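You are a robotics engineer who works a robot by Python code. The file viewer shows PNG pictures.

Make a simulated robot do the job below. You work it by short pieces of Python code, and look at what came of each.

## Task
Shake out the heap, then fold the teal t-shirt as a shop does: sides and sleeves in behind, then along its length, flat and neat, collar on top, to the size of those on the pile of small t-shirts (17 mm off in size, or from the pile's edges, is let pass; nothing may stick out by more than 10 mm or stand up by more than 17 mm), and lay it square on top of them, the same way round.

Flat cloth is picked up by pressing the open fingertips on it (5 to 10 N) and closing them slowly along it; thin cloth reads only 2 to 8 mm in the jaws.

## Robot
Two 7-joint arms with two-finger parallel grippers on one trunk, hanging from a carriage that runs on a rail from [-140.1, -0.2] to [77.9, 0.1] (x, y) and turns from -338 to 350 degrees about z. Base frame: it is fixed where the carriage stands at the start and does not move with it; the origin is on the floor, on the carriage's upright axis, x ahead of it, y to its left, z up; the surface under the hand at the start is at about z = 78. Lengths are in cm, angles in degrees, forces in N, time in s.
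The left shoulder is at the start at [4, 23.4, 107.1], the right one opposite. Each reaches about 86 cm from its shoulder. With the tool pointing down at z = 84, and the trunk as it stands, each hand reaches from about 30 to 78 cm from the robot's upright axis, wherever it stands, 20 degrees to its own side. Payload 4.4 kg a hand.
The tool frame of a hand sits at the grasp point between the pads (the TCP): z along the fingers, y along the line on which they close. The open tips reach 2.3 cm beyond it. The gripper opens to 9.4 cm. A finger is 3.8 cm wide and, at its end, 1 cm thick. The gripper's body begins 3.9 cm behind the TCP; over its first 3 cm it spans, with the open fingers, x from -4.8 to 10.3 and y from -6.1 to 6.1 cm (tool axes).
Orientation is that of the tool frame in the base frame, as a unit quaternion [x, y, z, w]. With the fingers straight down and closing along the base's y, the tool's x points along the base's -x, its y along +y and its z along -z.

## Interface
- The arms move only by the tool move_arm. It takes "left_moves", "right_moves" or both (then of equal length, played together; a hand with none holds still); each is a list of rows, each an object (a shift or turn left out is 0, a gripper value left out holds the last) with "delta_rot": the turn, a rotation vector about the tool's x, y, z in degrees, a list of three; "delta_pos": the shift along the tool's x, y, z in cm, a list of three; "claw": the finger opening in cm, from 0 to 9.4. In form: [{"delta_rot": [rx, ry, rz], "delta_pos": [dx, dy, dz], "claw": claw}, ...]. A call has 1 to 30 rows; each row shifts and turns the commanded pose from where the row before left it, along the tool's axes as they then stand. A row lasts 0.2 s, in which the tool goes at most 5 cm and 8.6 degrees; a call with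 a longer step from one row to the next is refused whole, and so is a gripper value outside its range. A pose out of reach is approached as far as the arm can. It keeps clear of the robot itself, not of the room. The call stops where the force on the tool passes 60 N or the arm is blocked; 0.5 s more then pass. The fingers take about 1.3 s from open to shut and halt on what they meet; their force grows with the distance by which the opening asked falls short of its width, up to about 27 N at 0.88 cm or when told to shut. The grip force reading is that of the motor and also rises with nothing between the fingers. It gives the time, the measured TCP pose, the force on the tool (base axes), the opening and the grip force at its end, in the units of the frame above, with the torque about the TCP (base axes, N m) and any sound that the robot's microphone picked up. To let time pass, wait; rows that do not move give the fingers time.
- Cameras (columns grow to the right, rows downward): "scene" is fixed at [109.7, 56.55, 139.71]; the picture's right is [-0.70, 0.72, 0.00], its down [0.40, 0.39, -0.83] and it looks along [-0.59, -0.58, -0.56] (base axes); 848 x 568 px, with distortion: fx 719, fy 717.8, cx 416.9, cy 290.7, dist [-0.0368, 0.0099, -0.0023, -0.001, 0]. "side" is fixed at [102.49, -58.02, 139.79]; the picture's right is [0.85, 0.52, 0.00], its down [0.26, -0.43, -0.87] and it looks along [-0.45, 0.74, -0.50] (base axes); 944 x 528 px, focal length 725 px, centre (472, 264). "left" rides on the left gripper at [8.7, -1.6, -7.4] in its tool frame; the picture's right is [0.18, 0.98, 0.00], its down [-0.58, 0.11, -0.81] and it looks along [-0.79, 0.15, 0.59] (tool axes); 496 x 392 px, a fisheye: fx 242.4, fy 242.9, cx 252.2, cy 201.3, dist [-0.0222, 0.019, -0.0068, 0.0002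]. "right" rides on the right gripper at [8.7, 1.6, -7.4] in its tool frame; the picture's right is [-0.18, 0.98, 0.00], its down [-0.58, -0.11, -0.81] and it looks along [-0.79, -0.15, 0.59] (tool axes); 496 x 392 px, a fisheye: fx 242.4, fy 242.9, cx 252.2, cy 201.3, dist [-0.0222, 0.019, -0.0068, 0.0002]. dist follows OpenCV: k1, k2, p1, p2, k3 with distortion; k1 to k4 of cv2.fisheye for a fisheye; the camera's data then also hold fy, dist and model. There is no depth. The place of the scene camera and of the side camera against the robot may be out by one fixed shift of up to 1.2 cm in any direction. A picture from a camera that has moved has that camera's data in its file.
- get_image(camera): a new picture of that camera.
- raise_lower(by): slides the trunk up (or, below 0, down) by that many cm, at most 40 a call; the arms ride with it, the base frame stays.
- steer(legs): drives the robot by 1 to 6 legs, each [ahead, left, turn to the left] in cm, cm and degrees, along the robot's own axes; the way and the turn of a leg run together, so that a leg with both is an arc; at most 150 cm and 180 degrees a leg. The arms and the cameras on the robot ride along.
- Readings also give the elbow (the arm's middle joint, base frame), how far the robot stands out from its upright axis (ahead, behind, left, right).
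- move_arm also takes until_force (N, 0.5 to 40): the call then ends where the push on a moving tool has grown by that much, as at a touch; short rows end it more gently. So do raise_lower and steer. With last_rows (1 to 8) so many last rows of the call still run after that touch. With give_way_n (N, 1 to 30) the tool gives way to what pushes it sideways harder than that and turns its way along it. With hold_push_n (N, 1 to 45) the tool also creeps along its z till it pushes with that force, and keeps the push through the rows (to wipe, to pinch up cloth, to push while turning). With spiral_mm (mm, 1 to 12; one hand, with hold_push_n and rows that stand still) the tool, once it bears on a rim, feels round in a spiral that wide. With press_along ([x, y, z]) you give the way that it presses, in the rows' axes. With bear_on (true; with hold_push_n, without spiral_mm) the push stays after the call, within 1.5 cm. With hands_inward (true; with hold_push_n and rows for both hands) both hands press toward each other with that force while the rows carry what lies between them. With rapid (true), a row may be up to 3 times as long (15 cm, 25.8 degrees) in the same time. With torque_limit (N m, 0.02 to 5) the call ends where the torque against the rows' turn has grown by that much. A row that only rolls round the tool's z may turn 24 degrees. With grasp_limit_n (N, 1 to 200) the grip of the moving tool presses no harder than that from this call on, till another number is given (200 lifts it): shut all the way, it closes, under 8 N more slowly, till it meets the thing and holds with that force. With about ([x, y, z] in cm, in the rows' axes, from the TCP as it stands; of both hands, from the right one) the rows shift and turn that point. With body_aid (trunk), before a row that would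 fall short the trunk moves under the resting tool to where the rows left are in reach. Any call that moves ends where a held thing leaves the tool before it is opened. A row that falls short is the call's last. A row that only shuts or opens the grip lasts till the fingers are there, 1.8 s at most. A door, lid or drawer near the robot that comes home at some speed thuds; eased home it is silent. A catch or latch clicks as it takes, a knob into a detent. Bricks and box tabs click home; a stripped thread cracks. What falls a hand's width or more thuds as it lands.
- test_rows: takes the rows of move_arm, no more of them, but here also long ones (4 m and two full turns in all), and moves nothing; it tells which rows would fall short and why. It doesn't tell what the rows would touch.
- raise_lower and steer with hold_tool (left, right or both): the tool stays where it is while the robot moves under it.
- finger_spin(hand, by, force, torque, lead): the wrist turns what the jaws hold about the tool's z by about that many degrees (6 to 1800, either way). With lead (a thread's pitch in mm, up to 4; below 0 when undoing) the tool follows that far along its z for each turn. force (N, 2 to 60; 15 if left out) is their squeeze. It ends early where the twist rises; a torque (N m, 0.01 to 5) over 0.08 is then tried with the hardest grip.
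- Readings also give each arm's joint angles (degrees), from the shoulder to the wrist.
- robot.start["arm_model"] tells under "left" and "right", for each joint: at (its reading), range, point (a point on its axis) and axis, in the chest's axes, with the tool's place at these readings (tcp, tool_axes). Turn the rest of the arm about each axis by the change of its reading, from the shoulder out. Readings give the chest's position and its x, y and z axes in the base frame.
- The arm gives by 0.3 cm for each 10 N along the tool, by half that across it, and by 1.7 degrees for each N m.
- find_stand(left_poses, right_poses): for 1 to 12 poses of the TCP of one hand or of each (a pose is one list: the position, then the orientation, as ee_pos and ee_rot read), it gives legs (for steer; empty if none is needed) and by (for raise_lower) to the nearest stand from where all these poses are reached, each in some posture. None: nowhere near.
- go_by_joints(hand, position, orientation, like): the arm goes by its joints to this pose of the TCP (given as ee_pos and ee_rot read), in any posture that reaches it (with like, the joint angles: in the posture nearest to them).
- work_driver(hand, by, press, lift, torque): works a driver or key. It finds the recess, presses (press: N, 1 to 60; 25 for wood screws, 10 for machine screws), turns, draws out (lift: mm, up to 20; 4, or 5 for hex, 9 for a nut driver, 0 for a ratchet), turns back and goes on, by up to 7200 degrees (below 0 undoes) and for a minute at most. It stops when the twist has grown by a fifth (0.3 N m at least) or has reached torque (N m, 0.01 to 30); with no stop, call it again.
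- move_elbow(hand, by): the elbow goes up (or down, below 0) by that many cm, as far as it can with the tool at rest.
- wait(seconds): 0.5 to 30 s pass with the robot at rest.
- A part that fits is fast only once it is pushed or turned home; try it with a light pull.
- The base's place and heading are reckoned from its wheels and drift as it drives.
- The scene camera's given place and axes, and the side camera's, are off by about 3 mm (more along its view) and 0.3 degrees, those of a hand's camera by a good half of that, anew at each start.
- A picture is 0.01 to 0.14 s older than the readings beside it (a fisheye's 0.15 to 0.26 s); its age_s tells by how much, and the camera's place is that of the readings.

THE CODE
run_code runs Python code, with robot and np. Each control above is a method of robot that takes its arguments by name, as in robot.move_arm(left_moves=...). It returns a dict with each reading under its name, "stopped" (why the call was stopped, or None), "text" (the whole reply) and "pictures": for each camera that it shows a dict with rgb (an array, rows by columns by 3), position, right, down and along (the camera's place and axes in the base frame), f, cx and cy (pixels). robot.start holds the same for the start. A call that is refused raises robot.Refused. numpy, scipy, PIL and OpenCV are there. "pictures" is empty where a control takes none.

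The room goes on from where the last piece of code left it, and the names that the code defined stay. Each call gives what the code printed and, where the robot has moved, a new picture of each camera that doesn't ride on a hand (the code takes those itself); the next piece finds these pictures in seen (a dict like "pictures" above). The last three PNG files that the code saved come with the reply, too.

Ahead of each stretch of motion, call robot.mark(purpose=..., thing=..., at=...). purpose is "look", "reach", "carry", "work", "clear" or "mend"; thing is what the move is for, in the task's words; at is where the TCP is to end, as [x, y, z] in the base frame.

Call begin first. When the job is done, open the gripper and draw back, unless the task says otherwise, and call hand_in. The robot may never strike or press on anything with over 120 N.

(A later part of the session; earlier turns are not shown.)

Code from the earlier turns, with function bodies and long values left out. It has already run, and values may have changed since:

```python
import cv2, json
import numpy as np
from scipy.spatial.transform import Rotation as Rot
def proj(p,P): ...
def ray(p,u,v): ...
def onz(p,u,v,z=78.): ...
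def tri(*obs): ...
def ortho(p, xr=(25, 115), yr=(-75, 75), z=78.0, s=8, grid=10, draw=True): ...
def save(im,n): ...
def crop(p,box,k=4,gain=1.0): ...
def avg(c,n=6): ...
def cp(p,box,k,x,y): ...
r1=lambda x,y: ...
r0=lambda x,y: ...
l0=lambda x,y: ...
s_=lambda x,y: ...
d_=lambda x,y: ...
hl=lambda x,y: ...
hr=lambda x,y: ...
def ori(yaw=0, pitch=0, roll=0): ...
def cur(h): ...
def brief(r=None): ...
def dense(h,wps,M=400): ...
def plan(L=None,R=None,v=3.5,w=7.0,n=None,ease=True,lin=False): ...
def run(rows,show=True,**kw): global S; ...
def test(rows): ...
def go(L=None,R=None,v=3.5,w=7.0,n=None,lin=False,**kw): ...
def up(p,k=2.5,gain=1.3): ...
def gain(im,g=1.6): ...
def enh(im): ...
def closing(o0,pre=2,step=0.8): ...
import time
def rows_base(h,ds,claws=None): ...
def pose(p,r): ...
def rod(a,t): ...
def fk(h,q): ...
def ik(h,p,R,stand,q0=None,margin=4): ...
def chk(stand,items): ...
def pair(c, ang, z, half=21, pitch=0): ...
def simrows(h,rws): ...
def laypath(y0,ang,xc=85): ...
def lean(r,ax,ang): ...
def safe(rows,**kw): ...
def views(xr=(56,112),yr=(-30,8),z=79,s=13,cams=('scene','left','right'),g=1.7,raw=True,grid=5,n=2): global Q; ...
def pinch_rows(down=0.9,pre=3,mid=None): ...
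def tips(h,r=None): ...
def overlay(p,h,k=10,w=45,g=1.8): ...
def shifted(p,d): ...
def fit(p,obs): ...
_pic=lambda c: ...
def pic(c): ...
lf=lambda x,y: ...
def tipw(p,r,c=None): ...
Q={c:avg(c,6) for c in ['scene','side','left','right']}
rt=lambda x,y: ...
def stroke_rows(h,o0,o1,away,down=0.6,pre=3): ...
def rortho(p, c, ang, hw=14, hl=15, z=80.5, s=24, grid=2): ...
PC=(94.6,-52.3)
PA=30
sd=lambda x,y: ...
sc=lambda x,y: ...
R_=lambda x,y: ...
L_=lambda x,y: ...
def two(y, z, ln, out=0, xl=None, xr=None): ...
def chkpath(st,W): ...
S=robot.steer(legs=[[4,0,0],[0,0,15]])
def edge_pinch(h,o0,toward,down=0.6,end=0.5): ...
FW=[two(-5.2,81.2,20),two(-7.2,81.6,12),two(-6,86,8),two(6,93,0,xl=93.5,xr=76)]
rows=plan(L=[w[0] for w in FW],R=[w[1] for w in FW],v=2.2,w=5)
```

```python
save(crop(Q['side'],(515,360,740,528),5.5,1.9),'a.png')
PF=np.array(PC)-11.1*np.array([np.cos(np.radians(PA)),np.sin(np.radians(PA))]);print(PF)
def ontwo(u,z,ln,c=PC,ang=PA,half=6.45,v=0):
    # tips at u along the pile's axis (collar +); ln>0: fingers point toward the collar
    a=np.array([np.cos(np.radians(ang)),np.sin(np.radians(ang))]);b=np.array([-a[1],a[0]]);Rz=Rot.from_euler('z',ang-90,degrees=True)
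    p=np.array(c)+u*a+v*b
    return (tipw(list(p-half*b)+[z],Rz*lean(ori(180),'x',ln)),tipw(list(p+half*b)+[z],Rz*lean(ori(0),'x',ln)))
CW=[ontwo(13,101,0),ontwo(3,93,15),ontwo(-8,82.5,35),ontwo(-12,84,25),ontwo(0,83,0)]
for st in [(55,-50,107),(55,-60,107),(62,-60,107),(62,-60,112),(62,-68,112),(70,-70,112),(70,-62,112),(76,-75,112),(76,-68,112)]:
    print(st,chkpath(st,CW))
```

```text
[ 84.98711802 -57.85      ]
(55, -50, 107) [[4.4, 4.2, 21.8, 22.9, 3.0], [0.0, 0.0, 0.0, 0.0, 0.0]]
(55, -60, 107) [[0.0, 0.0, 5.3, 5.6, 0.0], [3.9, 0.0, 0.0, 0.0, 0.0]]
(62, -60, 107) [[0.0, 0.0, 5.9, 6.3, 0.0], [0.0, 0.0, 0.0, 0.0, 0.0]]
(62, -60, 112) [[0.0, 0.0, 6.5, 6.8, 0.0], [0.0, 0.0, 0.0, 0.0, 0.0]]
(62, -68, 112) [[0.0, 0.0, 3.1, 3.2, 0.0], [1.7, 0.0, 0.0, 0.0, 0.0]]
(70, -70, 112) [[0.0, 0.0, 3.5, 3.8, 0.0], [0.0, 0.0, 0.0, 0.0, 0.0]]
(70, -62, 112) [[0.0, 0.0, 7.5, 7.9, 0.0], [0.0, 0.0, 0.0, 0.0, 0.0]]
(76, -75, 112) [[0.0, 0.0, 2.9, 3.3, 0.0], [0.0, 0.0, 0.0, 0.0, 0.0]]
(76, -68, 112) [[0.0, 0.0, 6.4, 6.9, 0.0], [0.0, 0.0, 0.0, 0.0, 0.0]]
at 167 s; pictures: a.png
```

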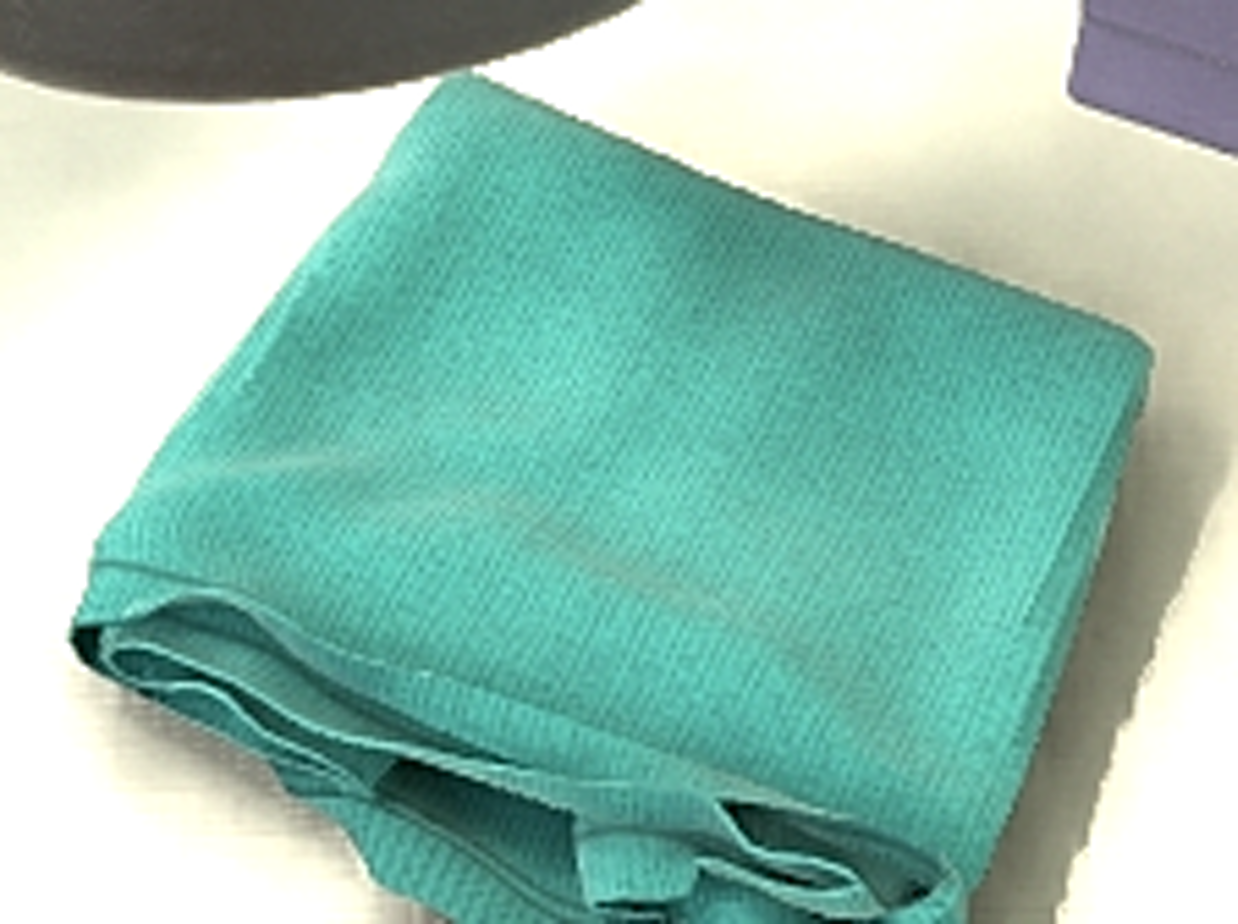

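```python
CW=[ontwo(15,100.4,15),ontwo(11,98,18),ontwo(2,91.5,24),ontwo(-8.4,82.7,28),ontwo(-12.5,83.3,14),ontwo(0,83,0),ontwo(9,83,0)]
def chk2(st,W):
    o=[];ex=0;ez=0
    for k,h in enumerate(('left','right')):
        q=None;e=[]
        for w in W:
            q,er,pts=ik(h,w[k][0],w[k][1],st,q0=q,margin=3);e.append(round(er,1));ex=max(ex,pts[:,0].max());ez=max(ez,pts[:,2].max())
        o.append(e)
    return o,round(ex),round(ez)
for st in [(58,-62,107),(58,-66,107),(62,-66,107),(62,-70,107),(66,-70,107),(66,-74,107),(70,-74,107)]:
    print(st,chk2(st,CW))
print(S['stands out'],S['chest position'])
```

```text
(58, -62, 107) ([[0.0, 0.0, 0.0, 4.9, 4.6, 2.1, 3.7], [0.0, 0.0, 0.0, 0.0, 0.0, 0.0, 0.0]], 108, 118)
(58, -66, 107) ([[0.0, 0.0, 0.0, 2.3, 2.1, 0.0, 0.0], [1.6, 0.0, 0.0, 0.0, 0.0, 0.0, 0.4]], 109, 118)
(62, -66, 107) ([[0.0, 0.0, 0.0, 4.9, 4.7, 0.0, 0.0], [0.0, 0.0, 0.0, 0.0, 0.0, 0.0, 0.0]], 112, 118)
(62, -70, 107) ([[0.0, 0.0, 0.0, 0.8, 0.5, 0.0, 0.0], [0.4, 0.0, 0.0, 0.0, 0.0, 0.0, 0.0]], 113, 118)
(66, -70, 107) ([[0.0, 0.0, 0.0, 1.0, 0.8, 0.0, 0.0], [0.0, 0.0, 0.0, 0.0, 0.0, 0.0, 0.0]], 116, 118)
(66, -74, 107) ([[0.0, 0.0, 0.0, 0.0, 0.0, 0.0, 0.0], [0.0, 0.0, 0.0, 0.0, 0.0, 0.0, 0.0]], 117, 118)
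(70, -74, 107) ([[0.0, 0.0, 0.0, 0.0, 0.0, 0.0, 0.0], [0.0, 0.0, 0.0, 0.0, 0.0, 0.0, 0.0]], 120, 118)
[64.0, 9.0, 30.0, 42.0] [41.16, 0.09, 107.22]
at 167 s; pictures: none, as the robot has not moved
```

```python
XL,XR=91.3,78.4
robot.mark(purpose='reach',thing='folded teal t-shirt (its fold)',at=[91.3,11.8,81])
FW=[two(12.4,85,-7),two(12.95,80.0,-9)]
rows=plan(L=[FW[0][0]+(4.0,),FW[1][0]],R=[FW[0][1]+(4.0,),FW[1][1]],v=3,w=5)
if safe(rows): views(xr=(68,104),yr=(-12,22),z=79.4,s=16,cams=('left','right'))
```

```text
t 168.6 stopped: None
  left [91.34, 13.3, 82.25] ypr [-180.    -0.     8.7] F [0.9, -0.5, 1.1] open 4.05 g 0.1 elb [71.41, 41.6, 100.5]
  right [78.39, 13.26, 82.22] ypr [ 0.2 -0.  -9.6] F [1.0, 1.0, -0.1] open 3.99 g 0.1 elb [87.5, -12.7, 110.9]
at 169 s; pictures: scene, side, b.png, a.png
```

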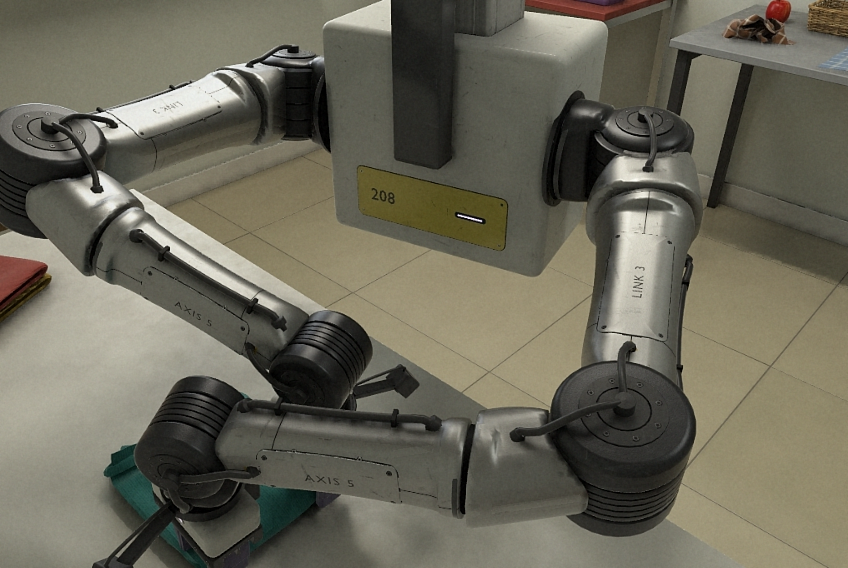

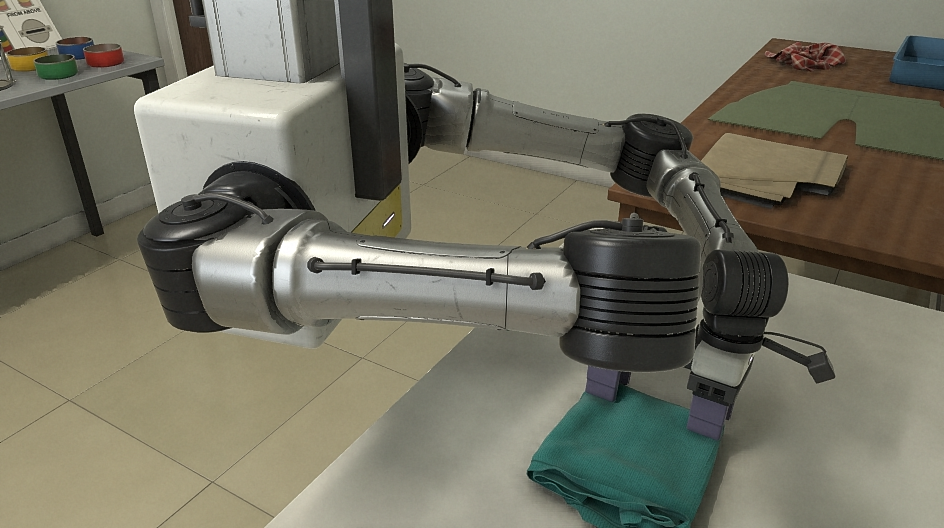

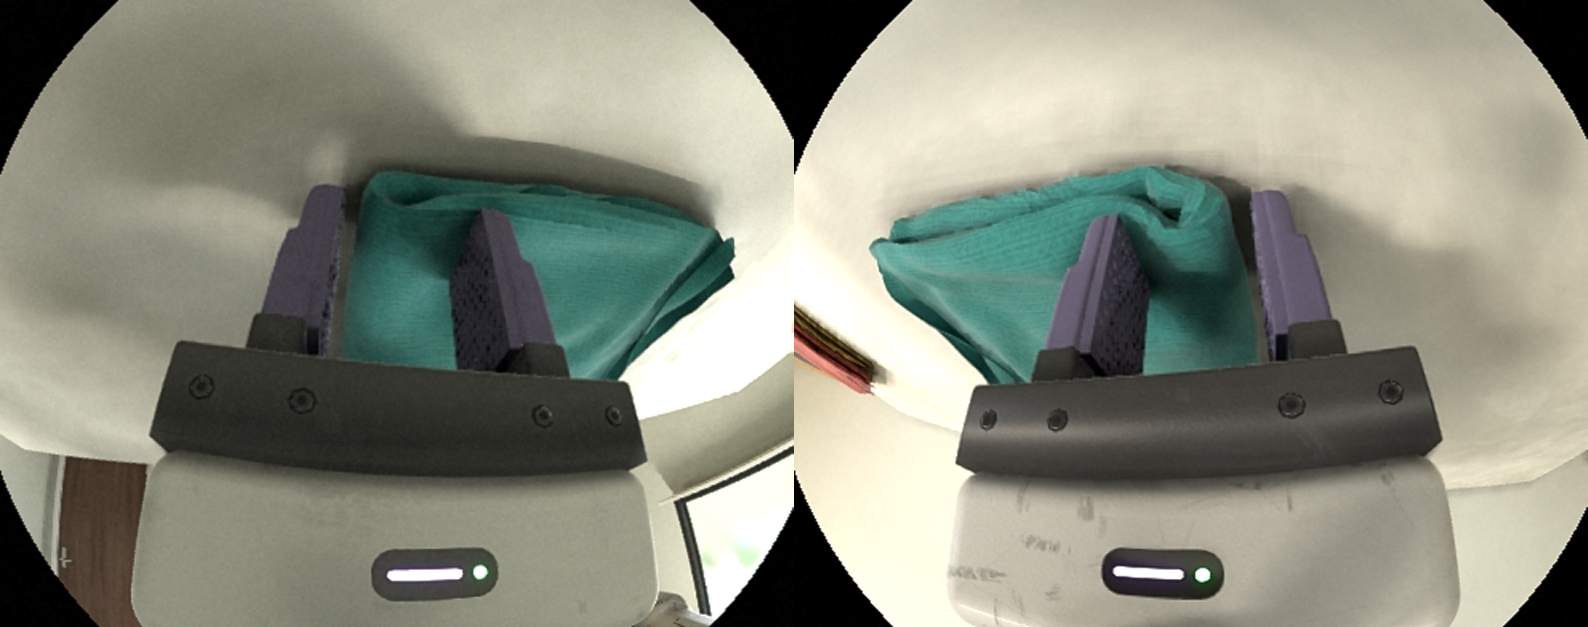

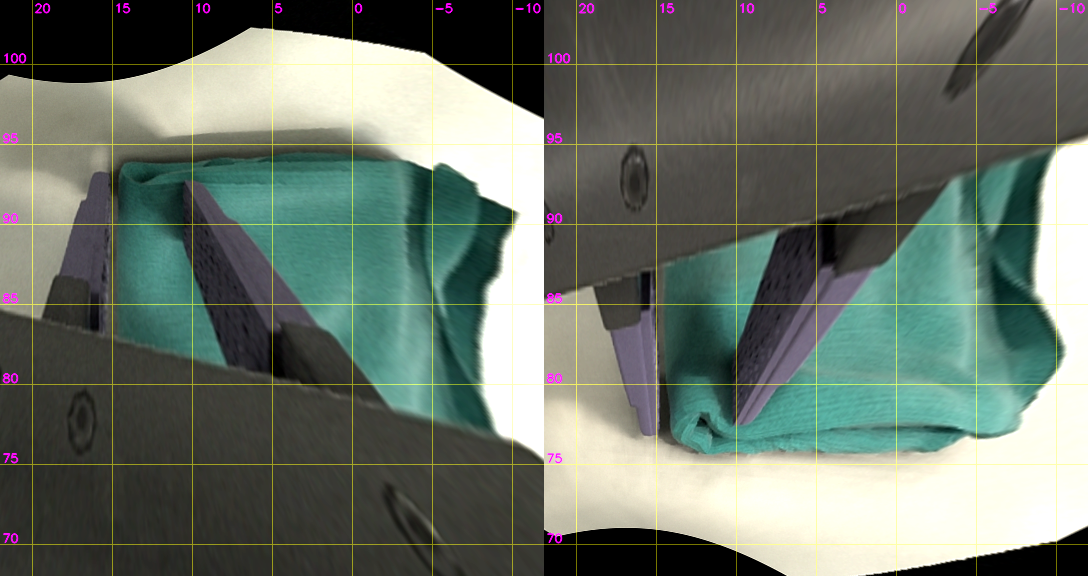

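```python
run({'left_moves':edge_pinch('left',4.0,[0,-1,0],1.05,end=0.9),'right_moves':edge_pinch('right',4.0,[0,-1,0],1.05,end=0.9)},hold_push_n=6)
views(xr=(68,104),yr=(-12,22),z=79.4,s=16,cams=('side','scene'))
save(np.hstack([crop(Q['left'],(180,70,340,220),4.5,2),crop(Q['right'],(160,70,320,220),4.5,1.7)]),'c.png')
```

```text
t 171.3 stopped: None
  left [91.39, 11.61, 81.13] ypr [-180.    -0.     8.7] F [-1.1, 2.6, 5.4] open 0.72 g 27.1 elb [71.9, 40.2, 99.7]
  right [78.56, 11.61, 81.14] ypr [ 0.2  0.2 -9.5] F [3.0, 2.2, 5.4] open 0.87 g 26.9 elb [87.8, -14.1, 110.4]
at 171 s; pictures: scene, side, b.png, a.png, c.png
```

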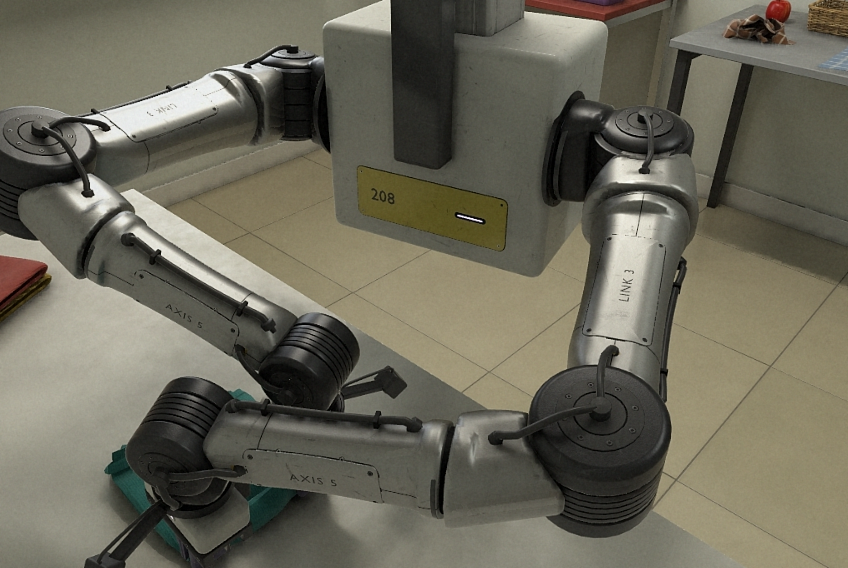

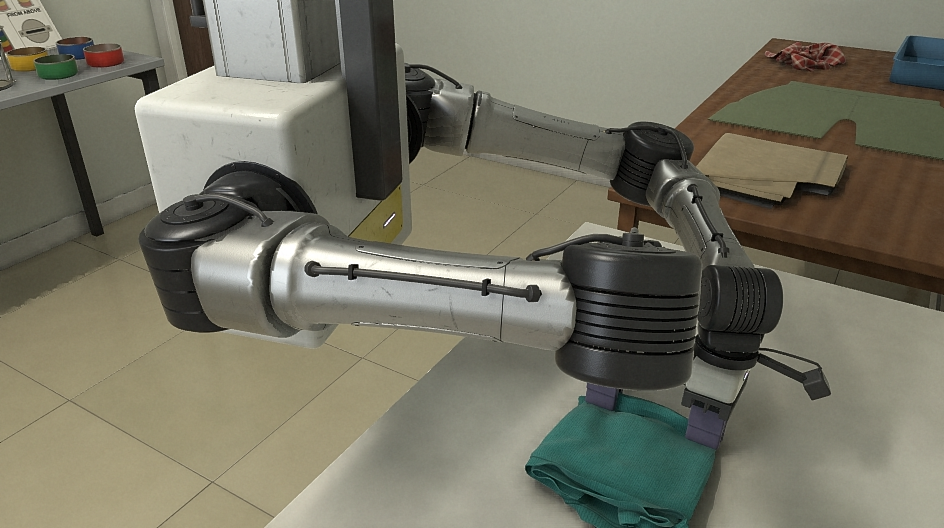

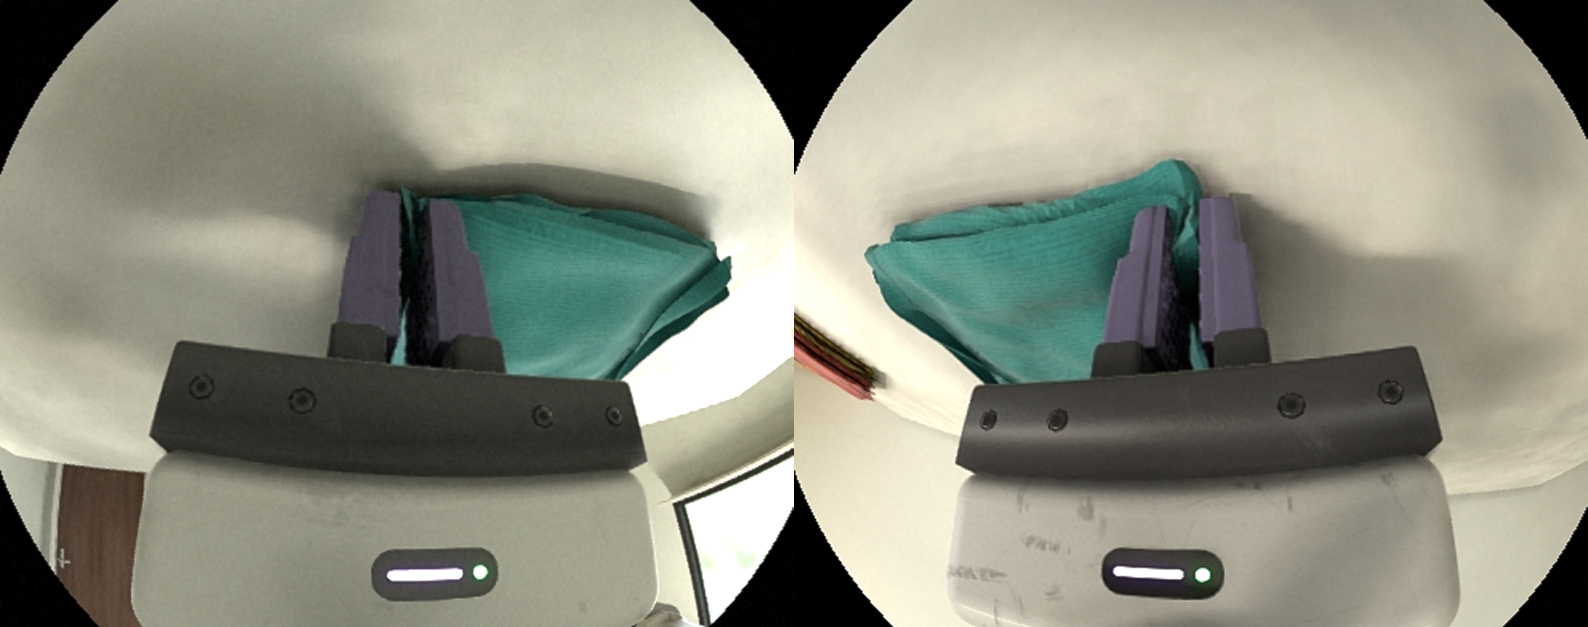

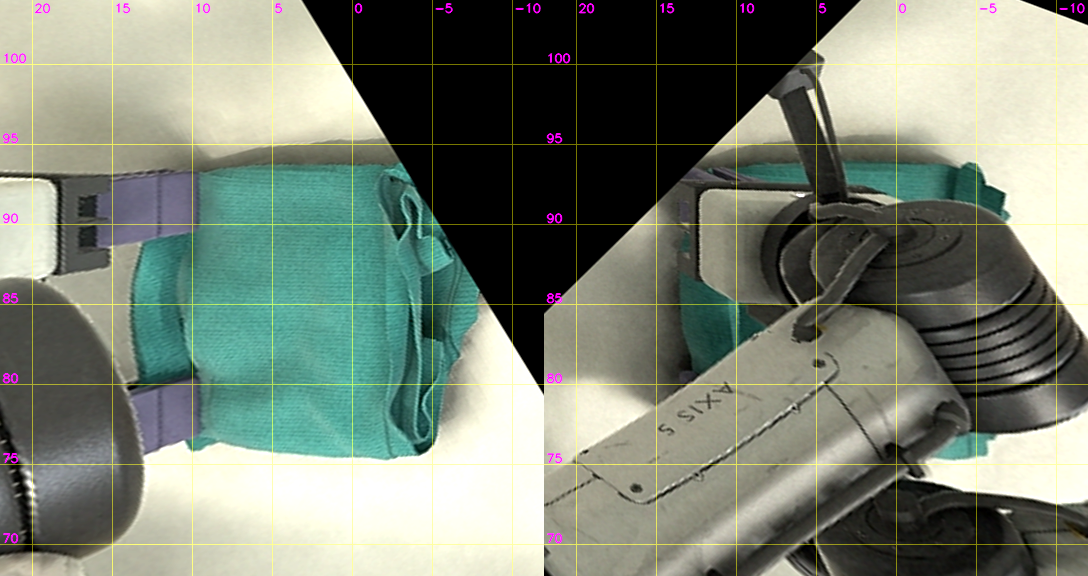

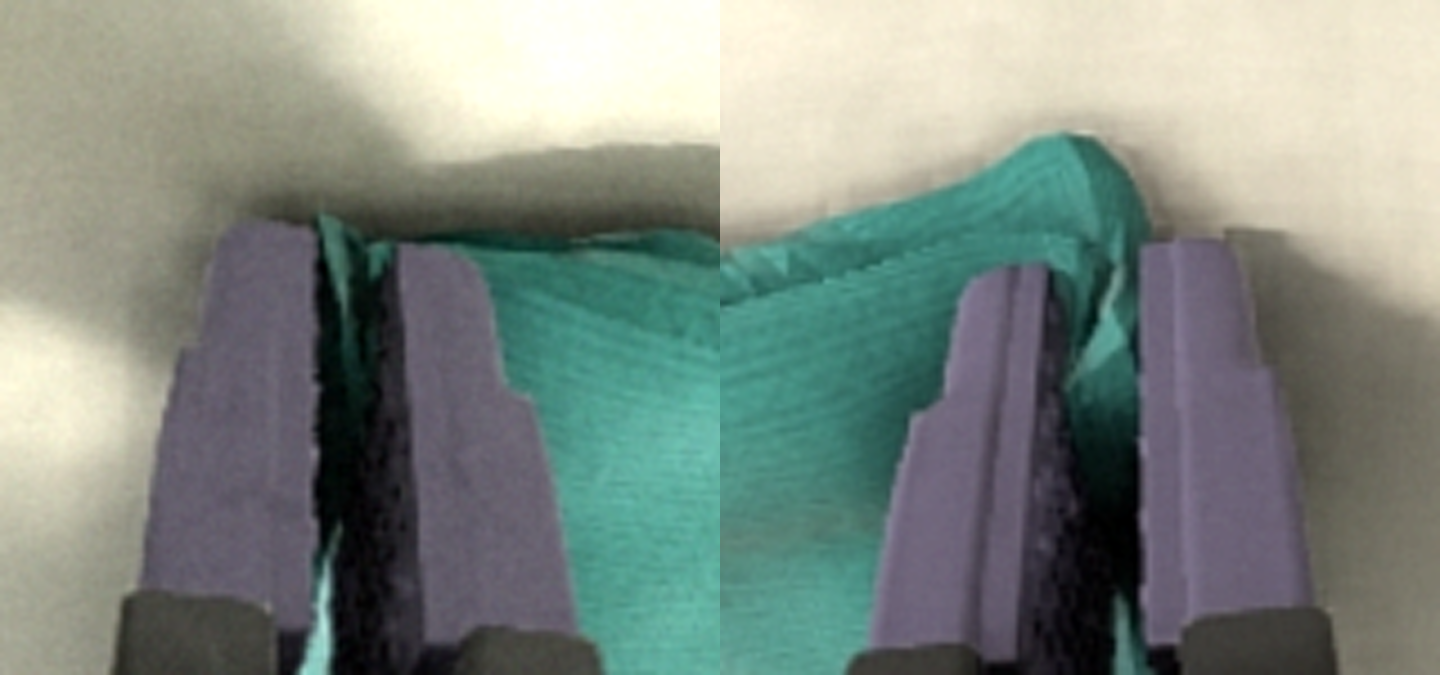

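```python
XL,XR=91.4,78.45
robot.mark(purpose='carry',thing='folded teal t-shirt',at=[91.4,4,106.3])
FW=[two(10,86,-9),two(6,95,-5),two(4,104,0)]
if safe(plan(L=[w[0] for w in FW],R=[w[1] for w in FW],v=2.5,w=5)):
    time.sleep(1)
    Q={c:avg(c,1) for c in ['scene','side','left','right']}
    save(np.hstack([up(Q['left'],1.6,1.5),up(Q['right'],1.6,1.5)]),'b.png')
```

```text
t 174.4 stopped: None
  left [91.33, 4.01, 106.09] ypr [-1.798e+02  1.000e-01  2.000e-01] F [-0.1, -1.1, 0.0] open 0.69 g 27.3 elb [74.9, 31.4, 115.2]
  right [78.4, 3.82, 106.12] ypr [ 0.3 -0.1 -0.1] F [0.9, 0.4, -1.3] open 0.84 g 27.2 elb [84.5, -28.3, 123.1]
at 176 s; pictures: scene, side, b.png
```

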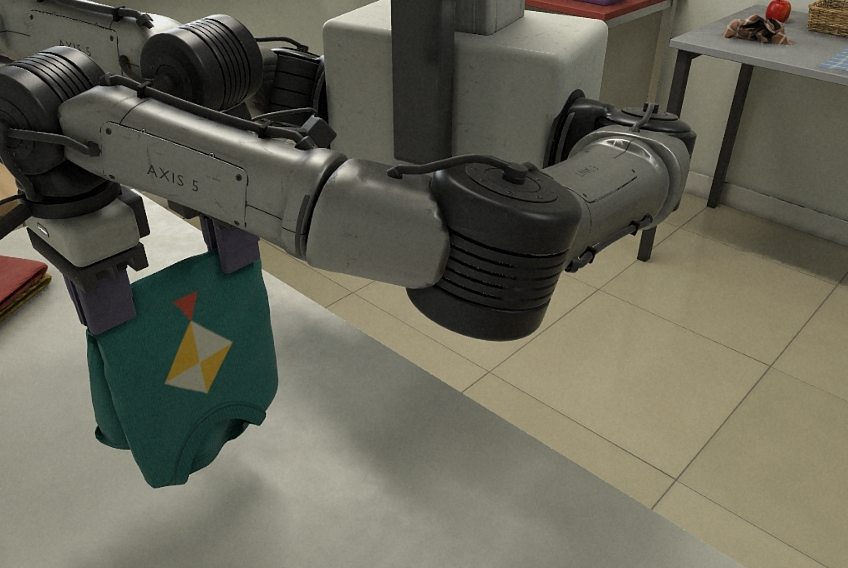

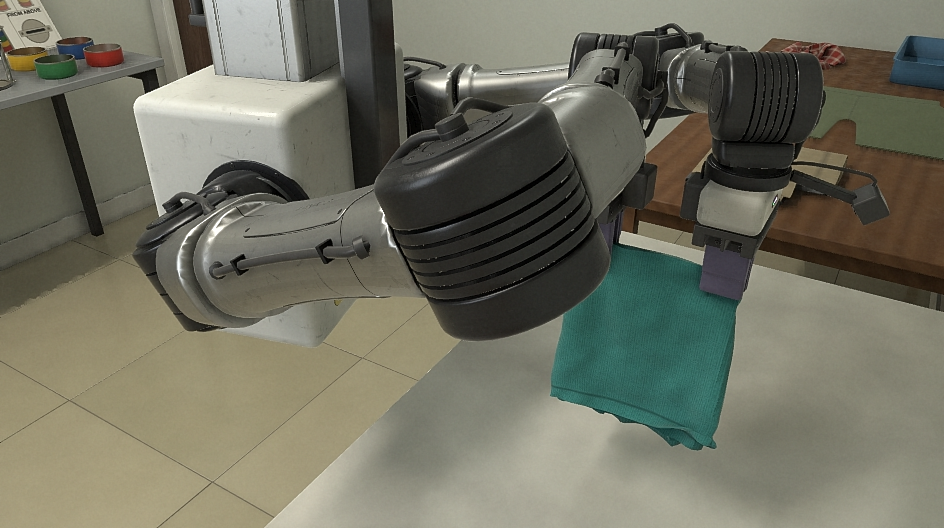

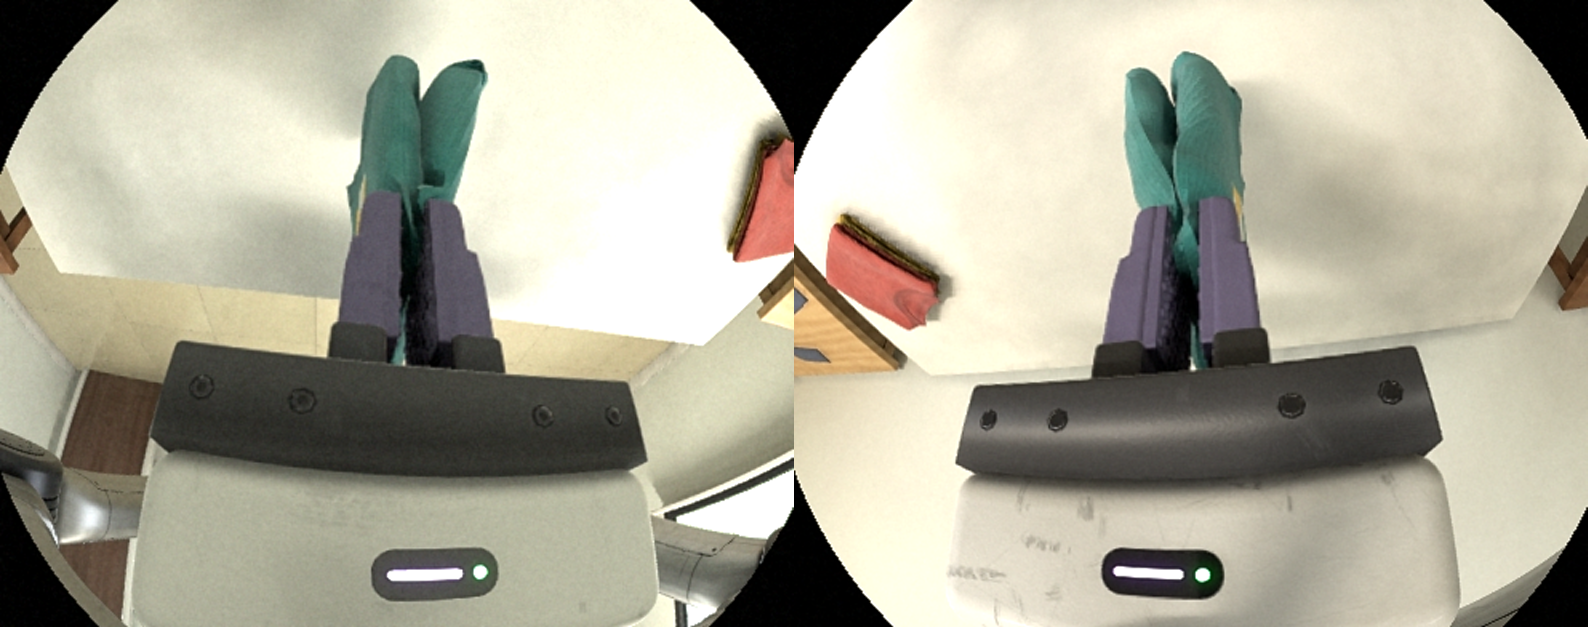

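```python
def vortho(p,y,xr=(72,98),zr=(80,108),s=24):
    H=int((zr[1]-zr[0])*s);W=int((xr[1]-xr[0])*s)
    X,Z=np.meshgrid(xr[0]+(np.arange(W)+.5)/s,zr[1]-(np.arange(H)+.5)/s)
    uv=proj(p,np.stack([X,np.full_like(X,y),Z],-1)).astype(np.float32)
    im=gain(cv2.remap(np.ascontiguousarray(p['rgb']),uv[...,0],uv[...,1],cv2.INTER_CUBIC),2.0);ov=im.copy()
    for x in range(xr[0],xr[1],2): cv2.line(ov,((x-xr[0])*s,0),((x-xr[0])*s,H),(255,255,0),1)
    for z in range(zr[0],zr[1],2): cv2.line(ov,(0,(zr[1]-z)*s),(W,(zr[1]-z)*s),(255,255,0),1)
    im=cv2.addWeighted(im,.75,ov,.25,0)
    for x in range(xr[0],xr[1],2): cv2.putText(im,str(x),((x-xr[0])*s+2,12),0,.4,(255,0,255),1,cv2.LINE_AA)
    for z in range(zr[0],zr[1],2): cv2.putText(im,str(z),(2,(zr[1]-z)*s-2),0,.4,(255,0,255),1,cv2.LINE_AA)
    return im
Q={c:avg(c,1) for c in ['scene','side','left','right']}
save(np.hstack([vortho(Q['scene'],5.2),vortho(Q['side'],1.5)]),'a.png')
save(crop(Q['scene'],(130,370,300,500),7,2.4),'c.png')
```

```text
at 180 s; pictures: a.png, c.png
```

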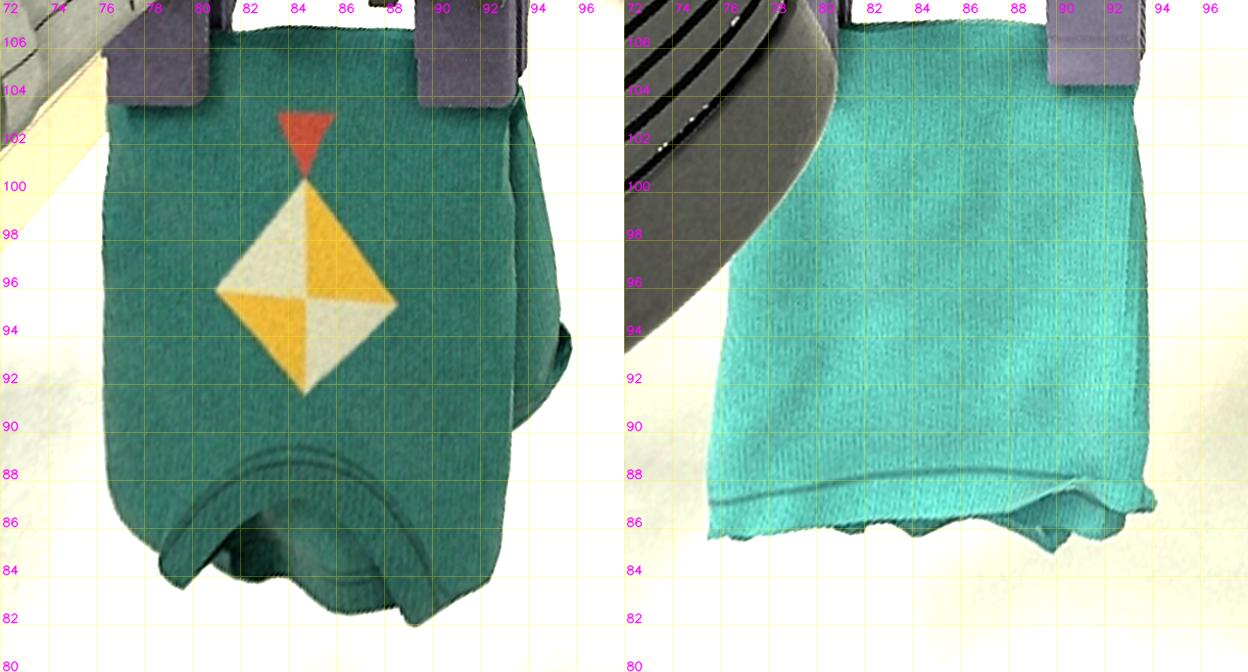

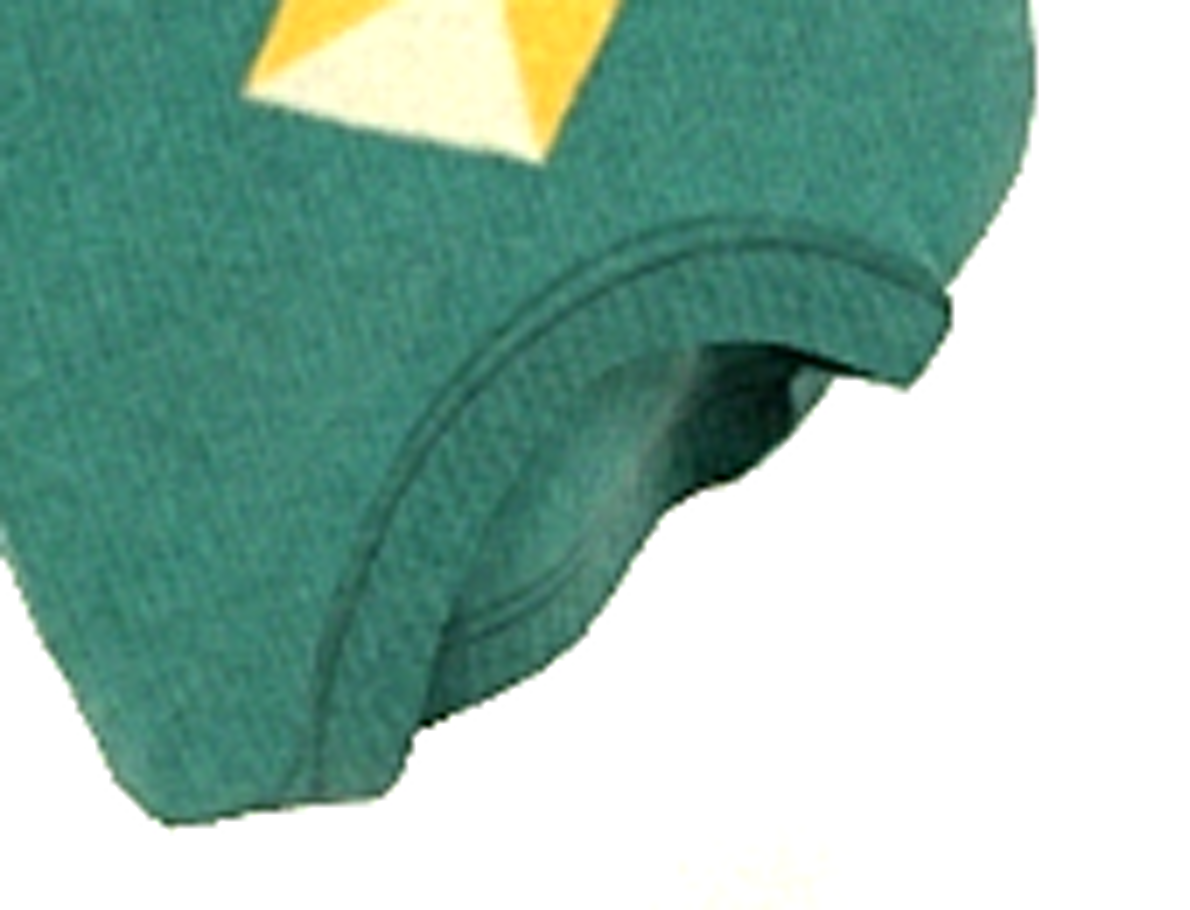

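```python
time.sleep(1)
Q={c:avg(c,1) for c in ['scene','side','left','right']}
save(np.hstack([crop(Q['left'],(205,25,315,165),7,2.0),crop(Q['right'],(195,25,305,165),7,1.7)]),'a.png')
save(np.hstack([crop(Q['scene'],(70,230,300,500),3.6,2.4),crop(Q['side'],(540,200,770,470),3.6,1.8)]),'b.png')
```

```text
at 183 s; pictures: a.png, b.png
```

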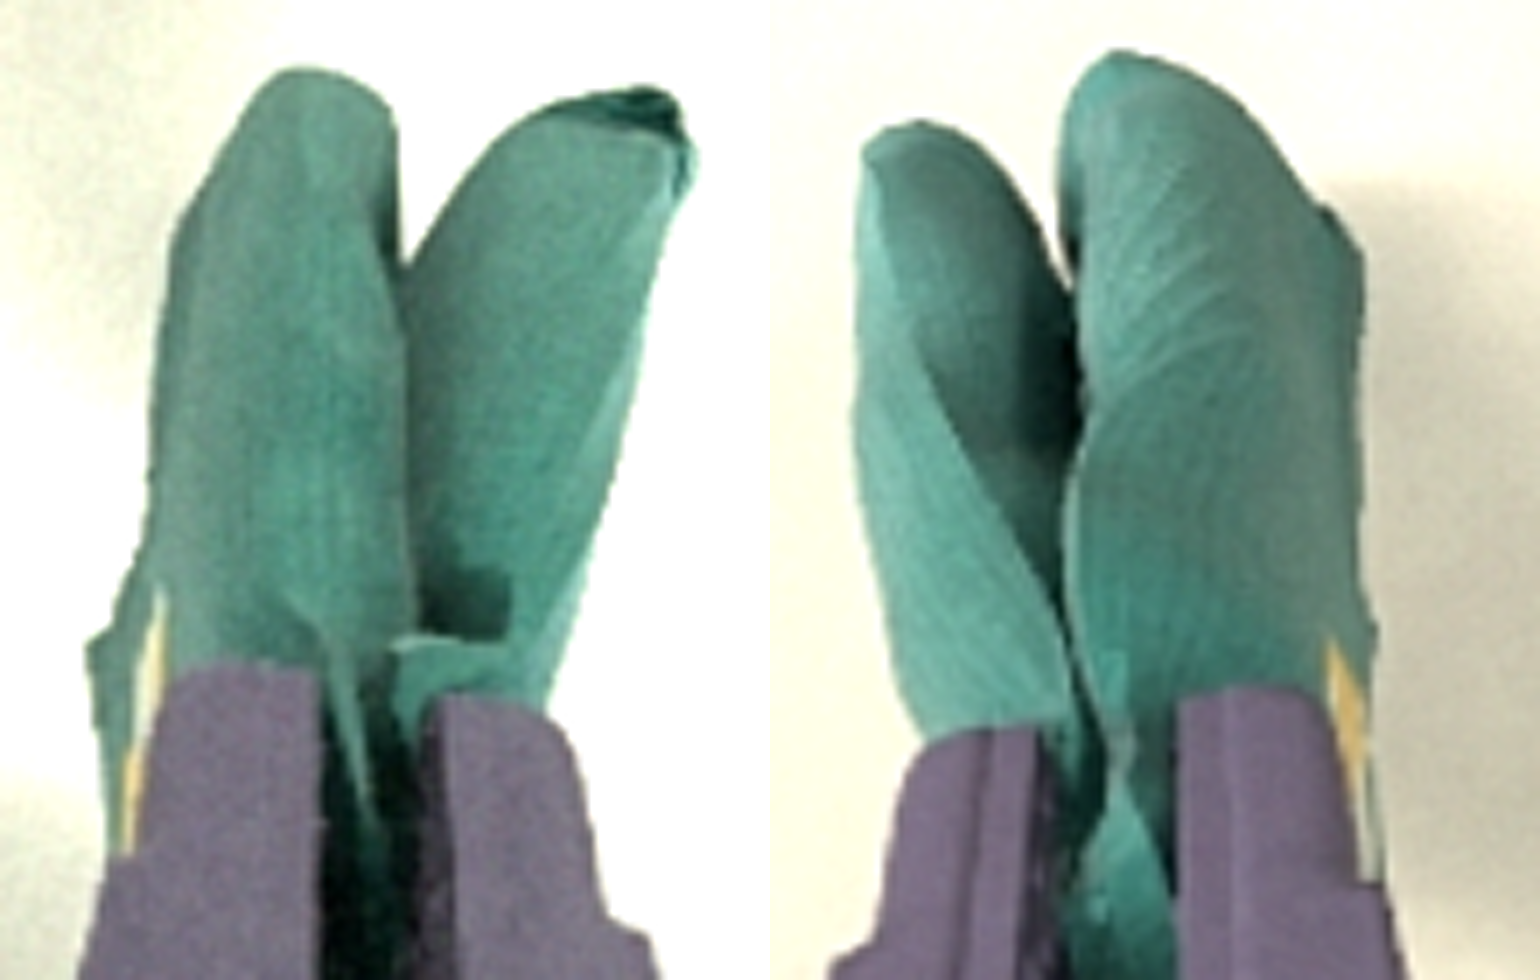

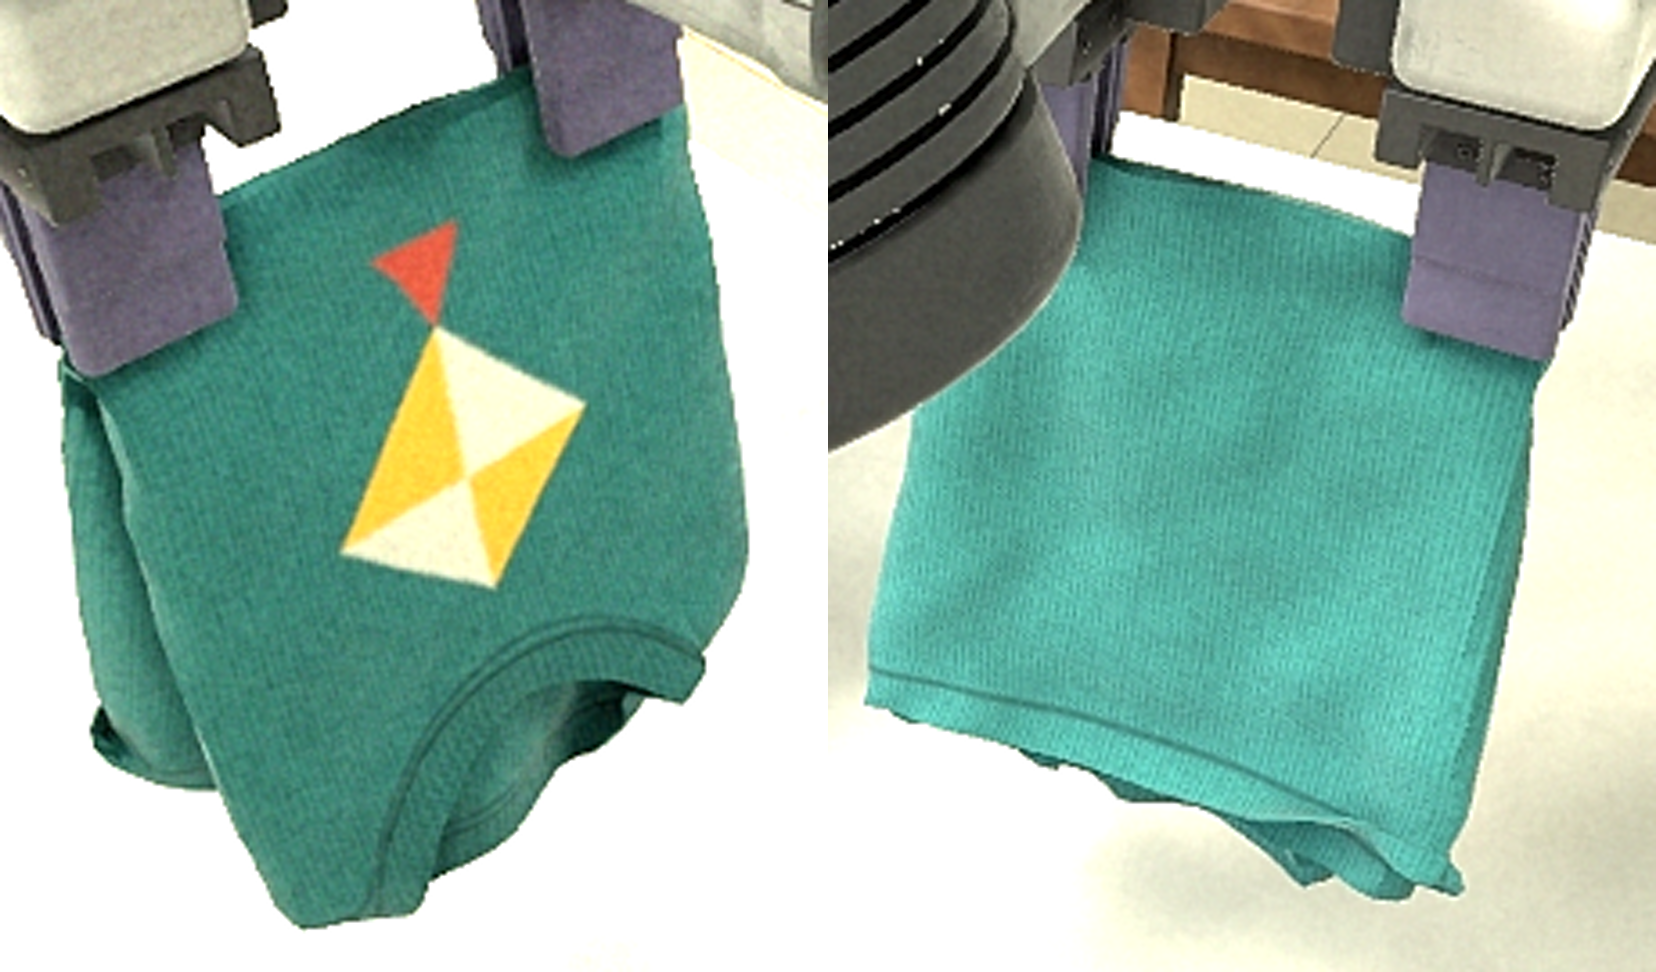

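```python
sc=lambda x,y:cp(Q['scene'],(70,230),3.6,x,y)
sd=lambda x,y:cp(Q['side'],(540,200),3.6,x-828,y)
lf=lambda x,y:cp(Q['left'],(205,25),7,x,y)
rt=lambda x,y:cp(Q['right'],(195,25),7,x-770,y)
print('far shoulder',tri(sc(300,925),sd(1395,897),lf(300,68)))
print('far neck',tri(sc(412,912),sd(1305,885)),tri(sc(412,912),lf(180,222)),tri(sc(412,912),rt(1376,630)))
print('near neck',tri(sc(685,700),lf(88,645),rt(1362,255)))
print('kite far',tri(sc(342,552),lf(160,590)),'kite near',tri(sc(586,403),rt(1330,635)))
print('hem far',tri(sc(100,745),sd(1460,890),lf(680,100)))
print('hem near',tri(sd(866,705),rt(865,150)))
for y in (3.5,4,4.5):
    o,d=ray(*sc(380,122));print('top sc',y,(o+d*(y-o[1])/d[1]).round(1),end=' ');o,d=ray(*sd(1270,195));print('sd',(o+d*(y-o[1])/d[1]).round(1))
for y in (5,6,7):
    o,d=ray(*sc(545,622));print('collar line',y,(o+d*(y-o[1])/d[1]).round(1))
```

```text
far shoulder (array([92.17,  4.57, 83.11]), [0.12, 0.19, 0.24])
far neck (array([89.23,  5.02, 81.75]), [0.0, 0.0]) (array([89.4 ,  6.3 , 83.29]), [0.31, 0.31]) (array([89.79,  6.17, 83.22]), [0.17, 0.17])
near neck (array([80.51,  6.76, 85.28]), [0.14, 0.07, 0.13])
kite far (array([88.69,  5.61, 95.64]), [0.01, 0.01]) kite near (array([81.17,  5.36, 96.21]), [0.17, 0.17])
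hem far (array([94.4 , -0.39, 88.52]), [0.13, 0.09, 0.17])
hem near (array([76.49, -0.61, 87.43]), [0.02, 0.02])
top sc 3.5 [ 84.2   3.5 105.8] sd [ 85.3   3.5 106. ]
top sc 4 [ 84.4   4.  106.1] sd [ 85.2   4.  105.7]
top sc 4.5 [ 84.6   4.5 106.4] sd [ 85.1   4.5 105.4]
collar line 5 [83.3  5.  89.2]
collar line 6 [83.8  6.  90.2]
collar line 7 [84.3  7.  91.2]
at 183 s; pictures: none, as the robot has not moved
```

```python
robot.mark(purpose='work',thing='folded teal t-shirt (turn it collar up)',at=[91.4,-0.6,81.7])
FW=[two(15,103,3),two(24.5,101.2,8),two(20.5,99.2,12),two(10.5,91,20),two(0.5,79.9,28)]
if safe(plan(L=[w[0] for w in FW],R=[w[1] for w in FW],v=2.8,w=5)):
    views(xr=(68,104),yr=(-6,28),z=80,s=16,cams=('side','scene'))
```

```text
t 187.5 stopped: None
  left [91.43, -0.6, 81.97] ypr [-179.9   -0.3  -28.2] F [-2.5, 0.4, 3.8] open 0.69 g 26.5 elb [76.2, 19.1, 105.7]
  right [78.35, -0.58, 81.86] ypr [-0.4  0.  28.4] F [1.6, -0.9, 1.4] open 0.81 g 26.6 elb [84.4, -38.8, 106.0]
at 189 s; pictures: scene, side, b.png, a.png
```

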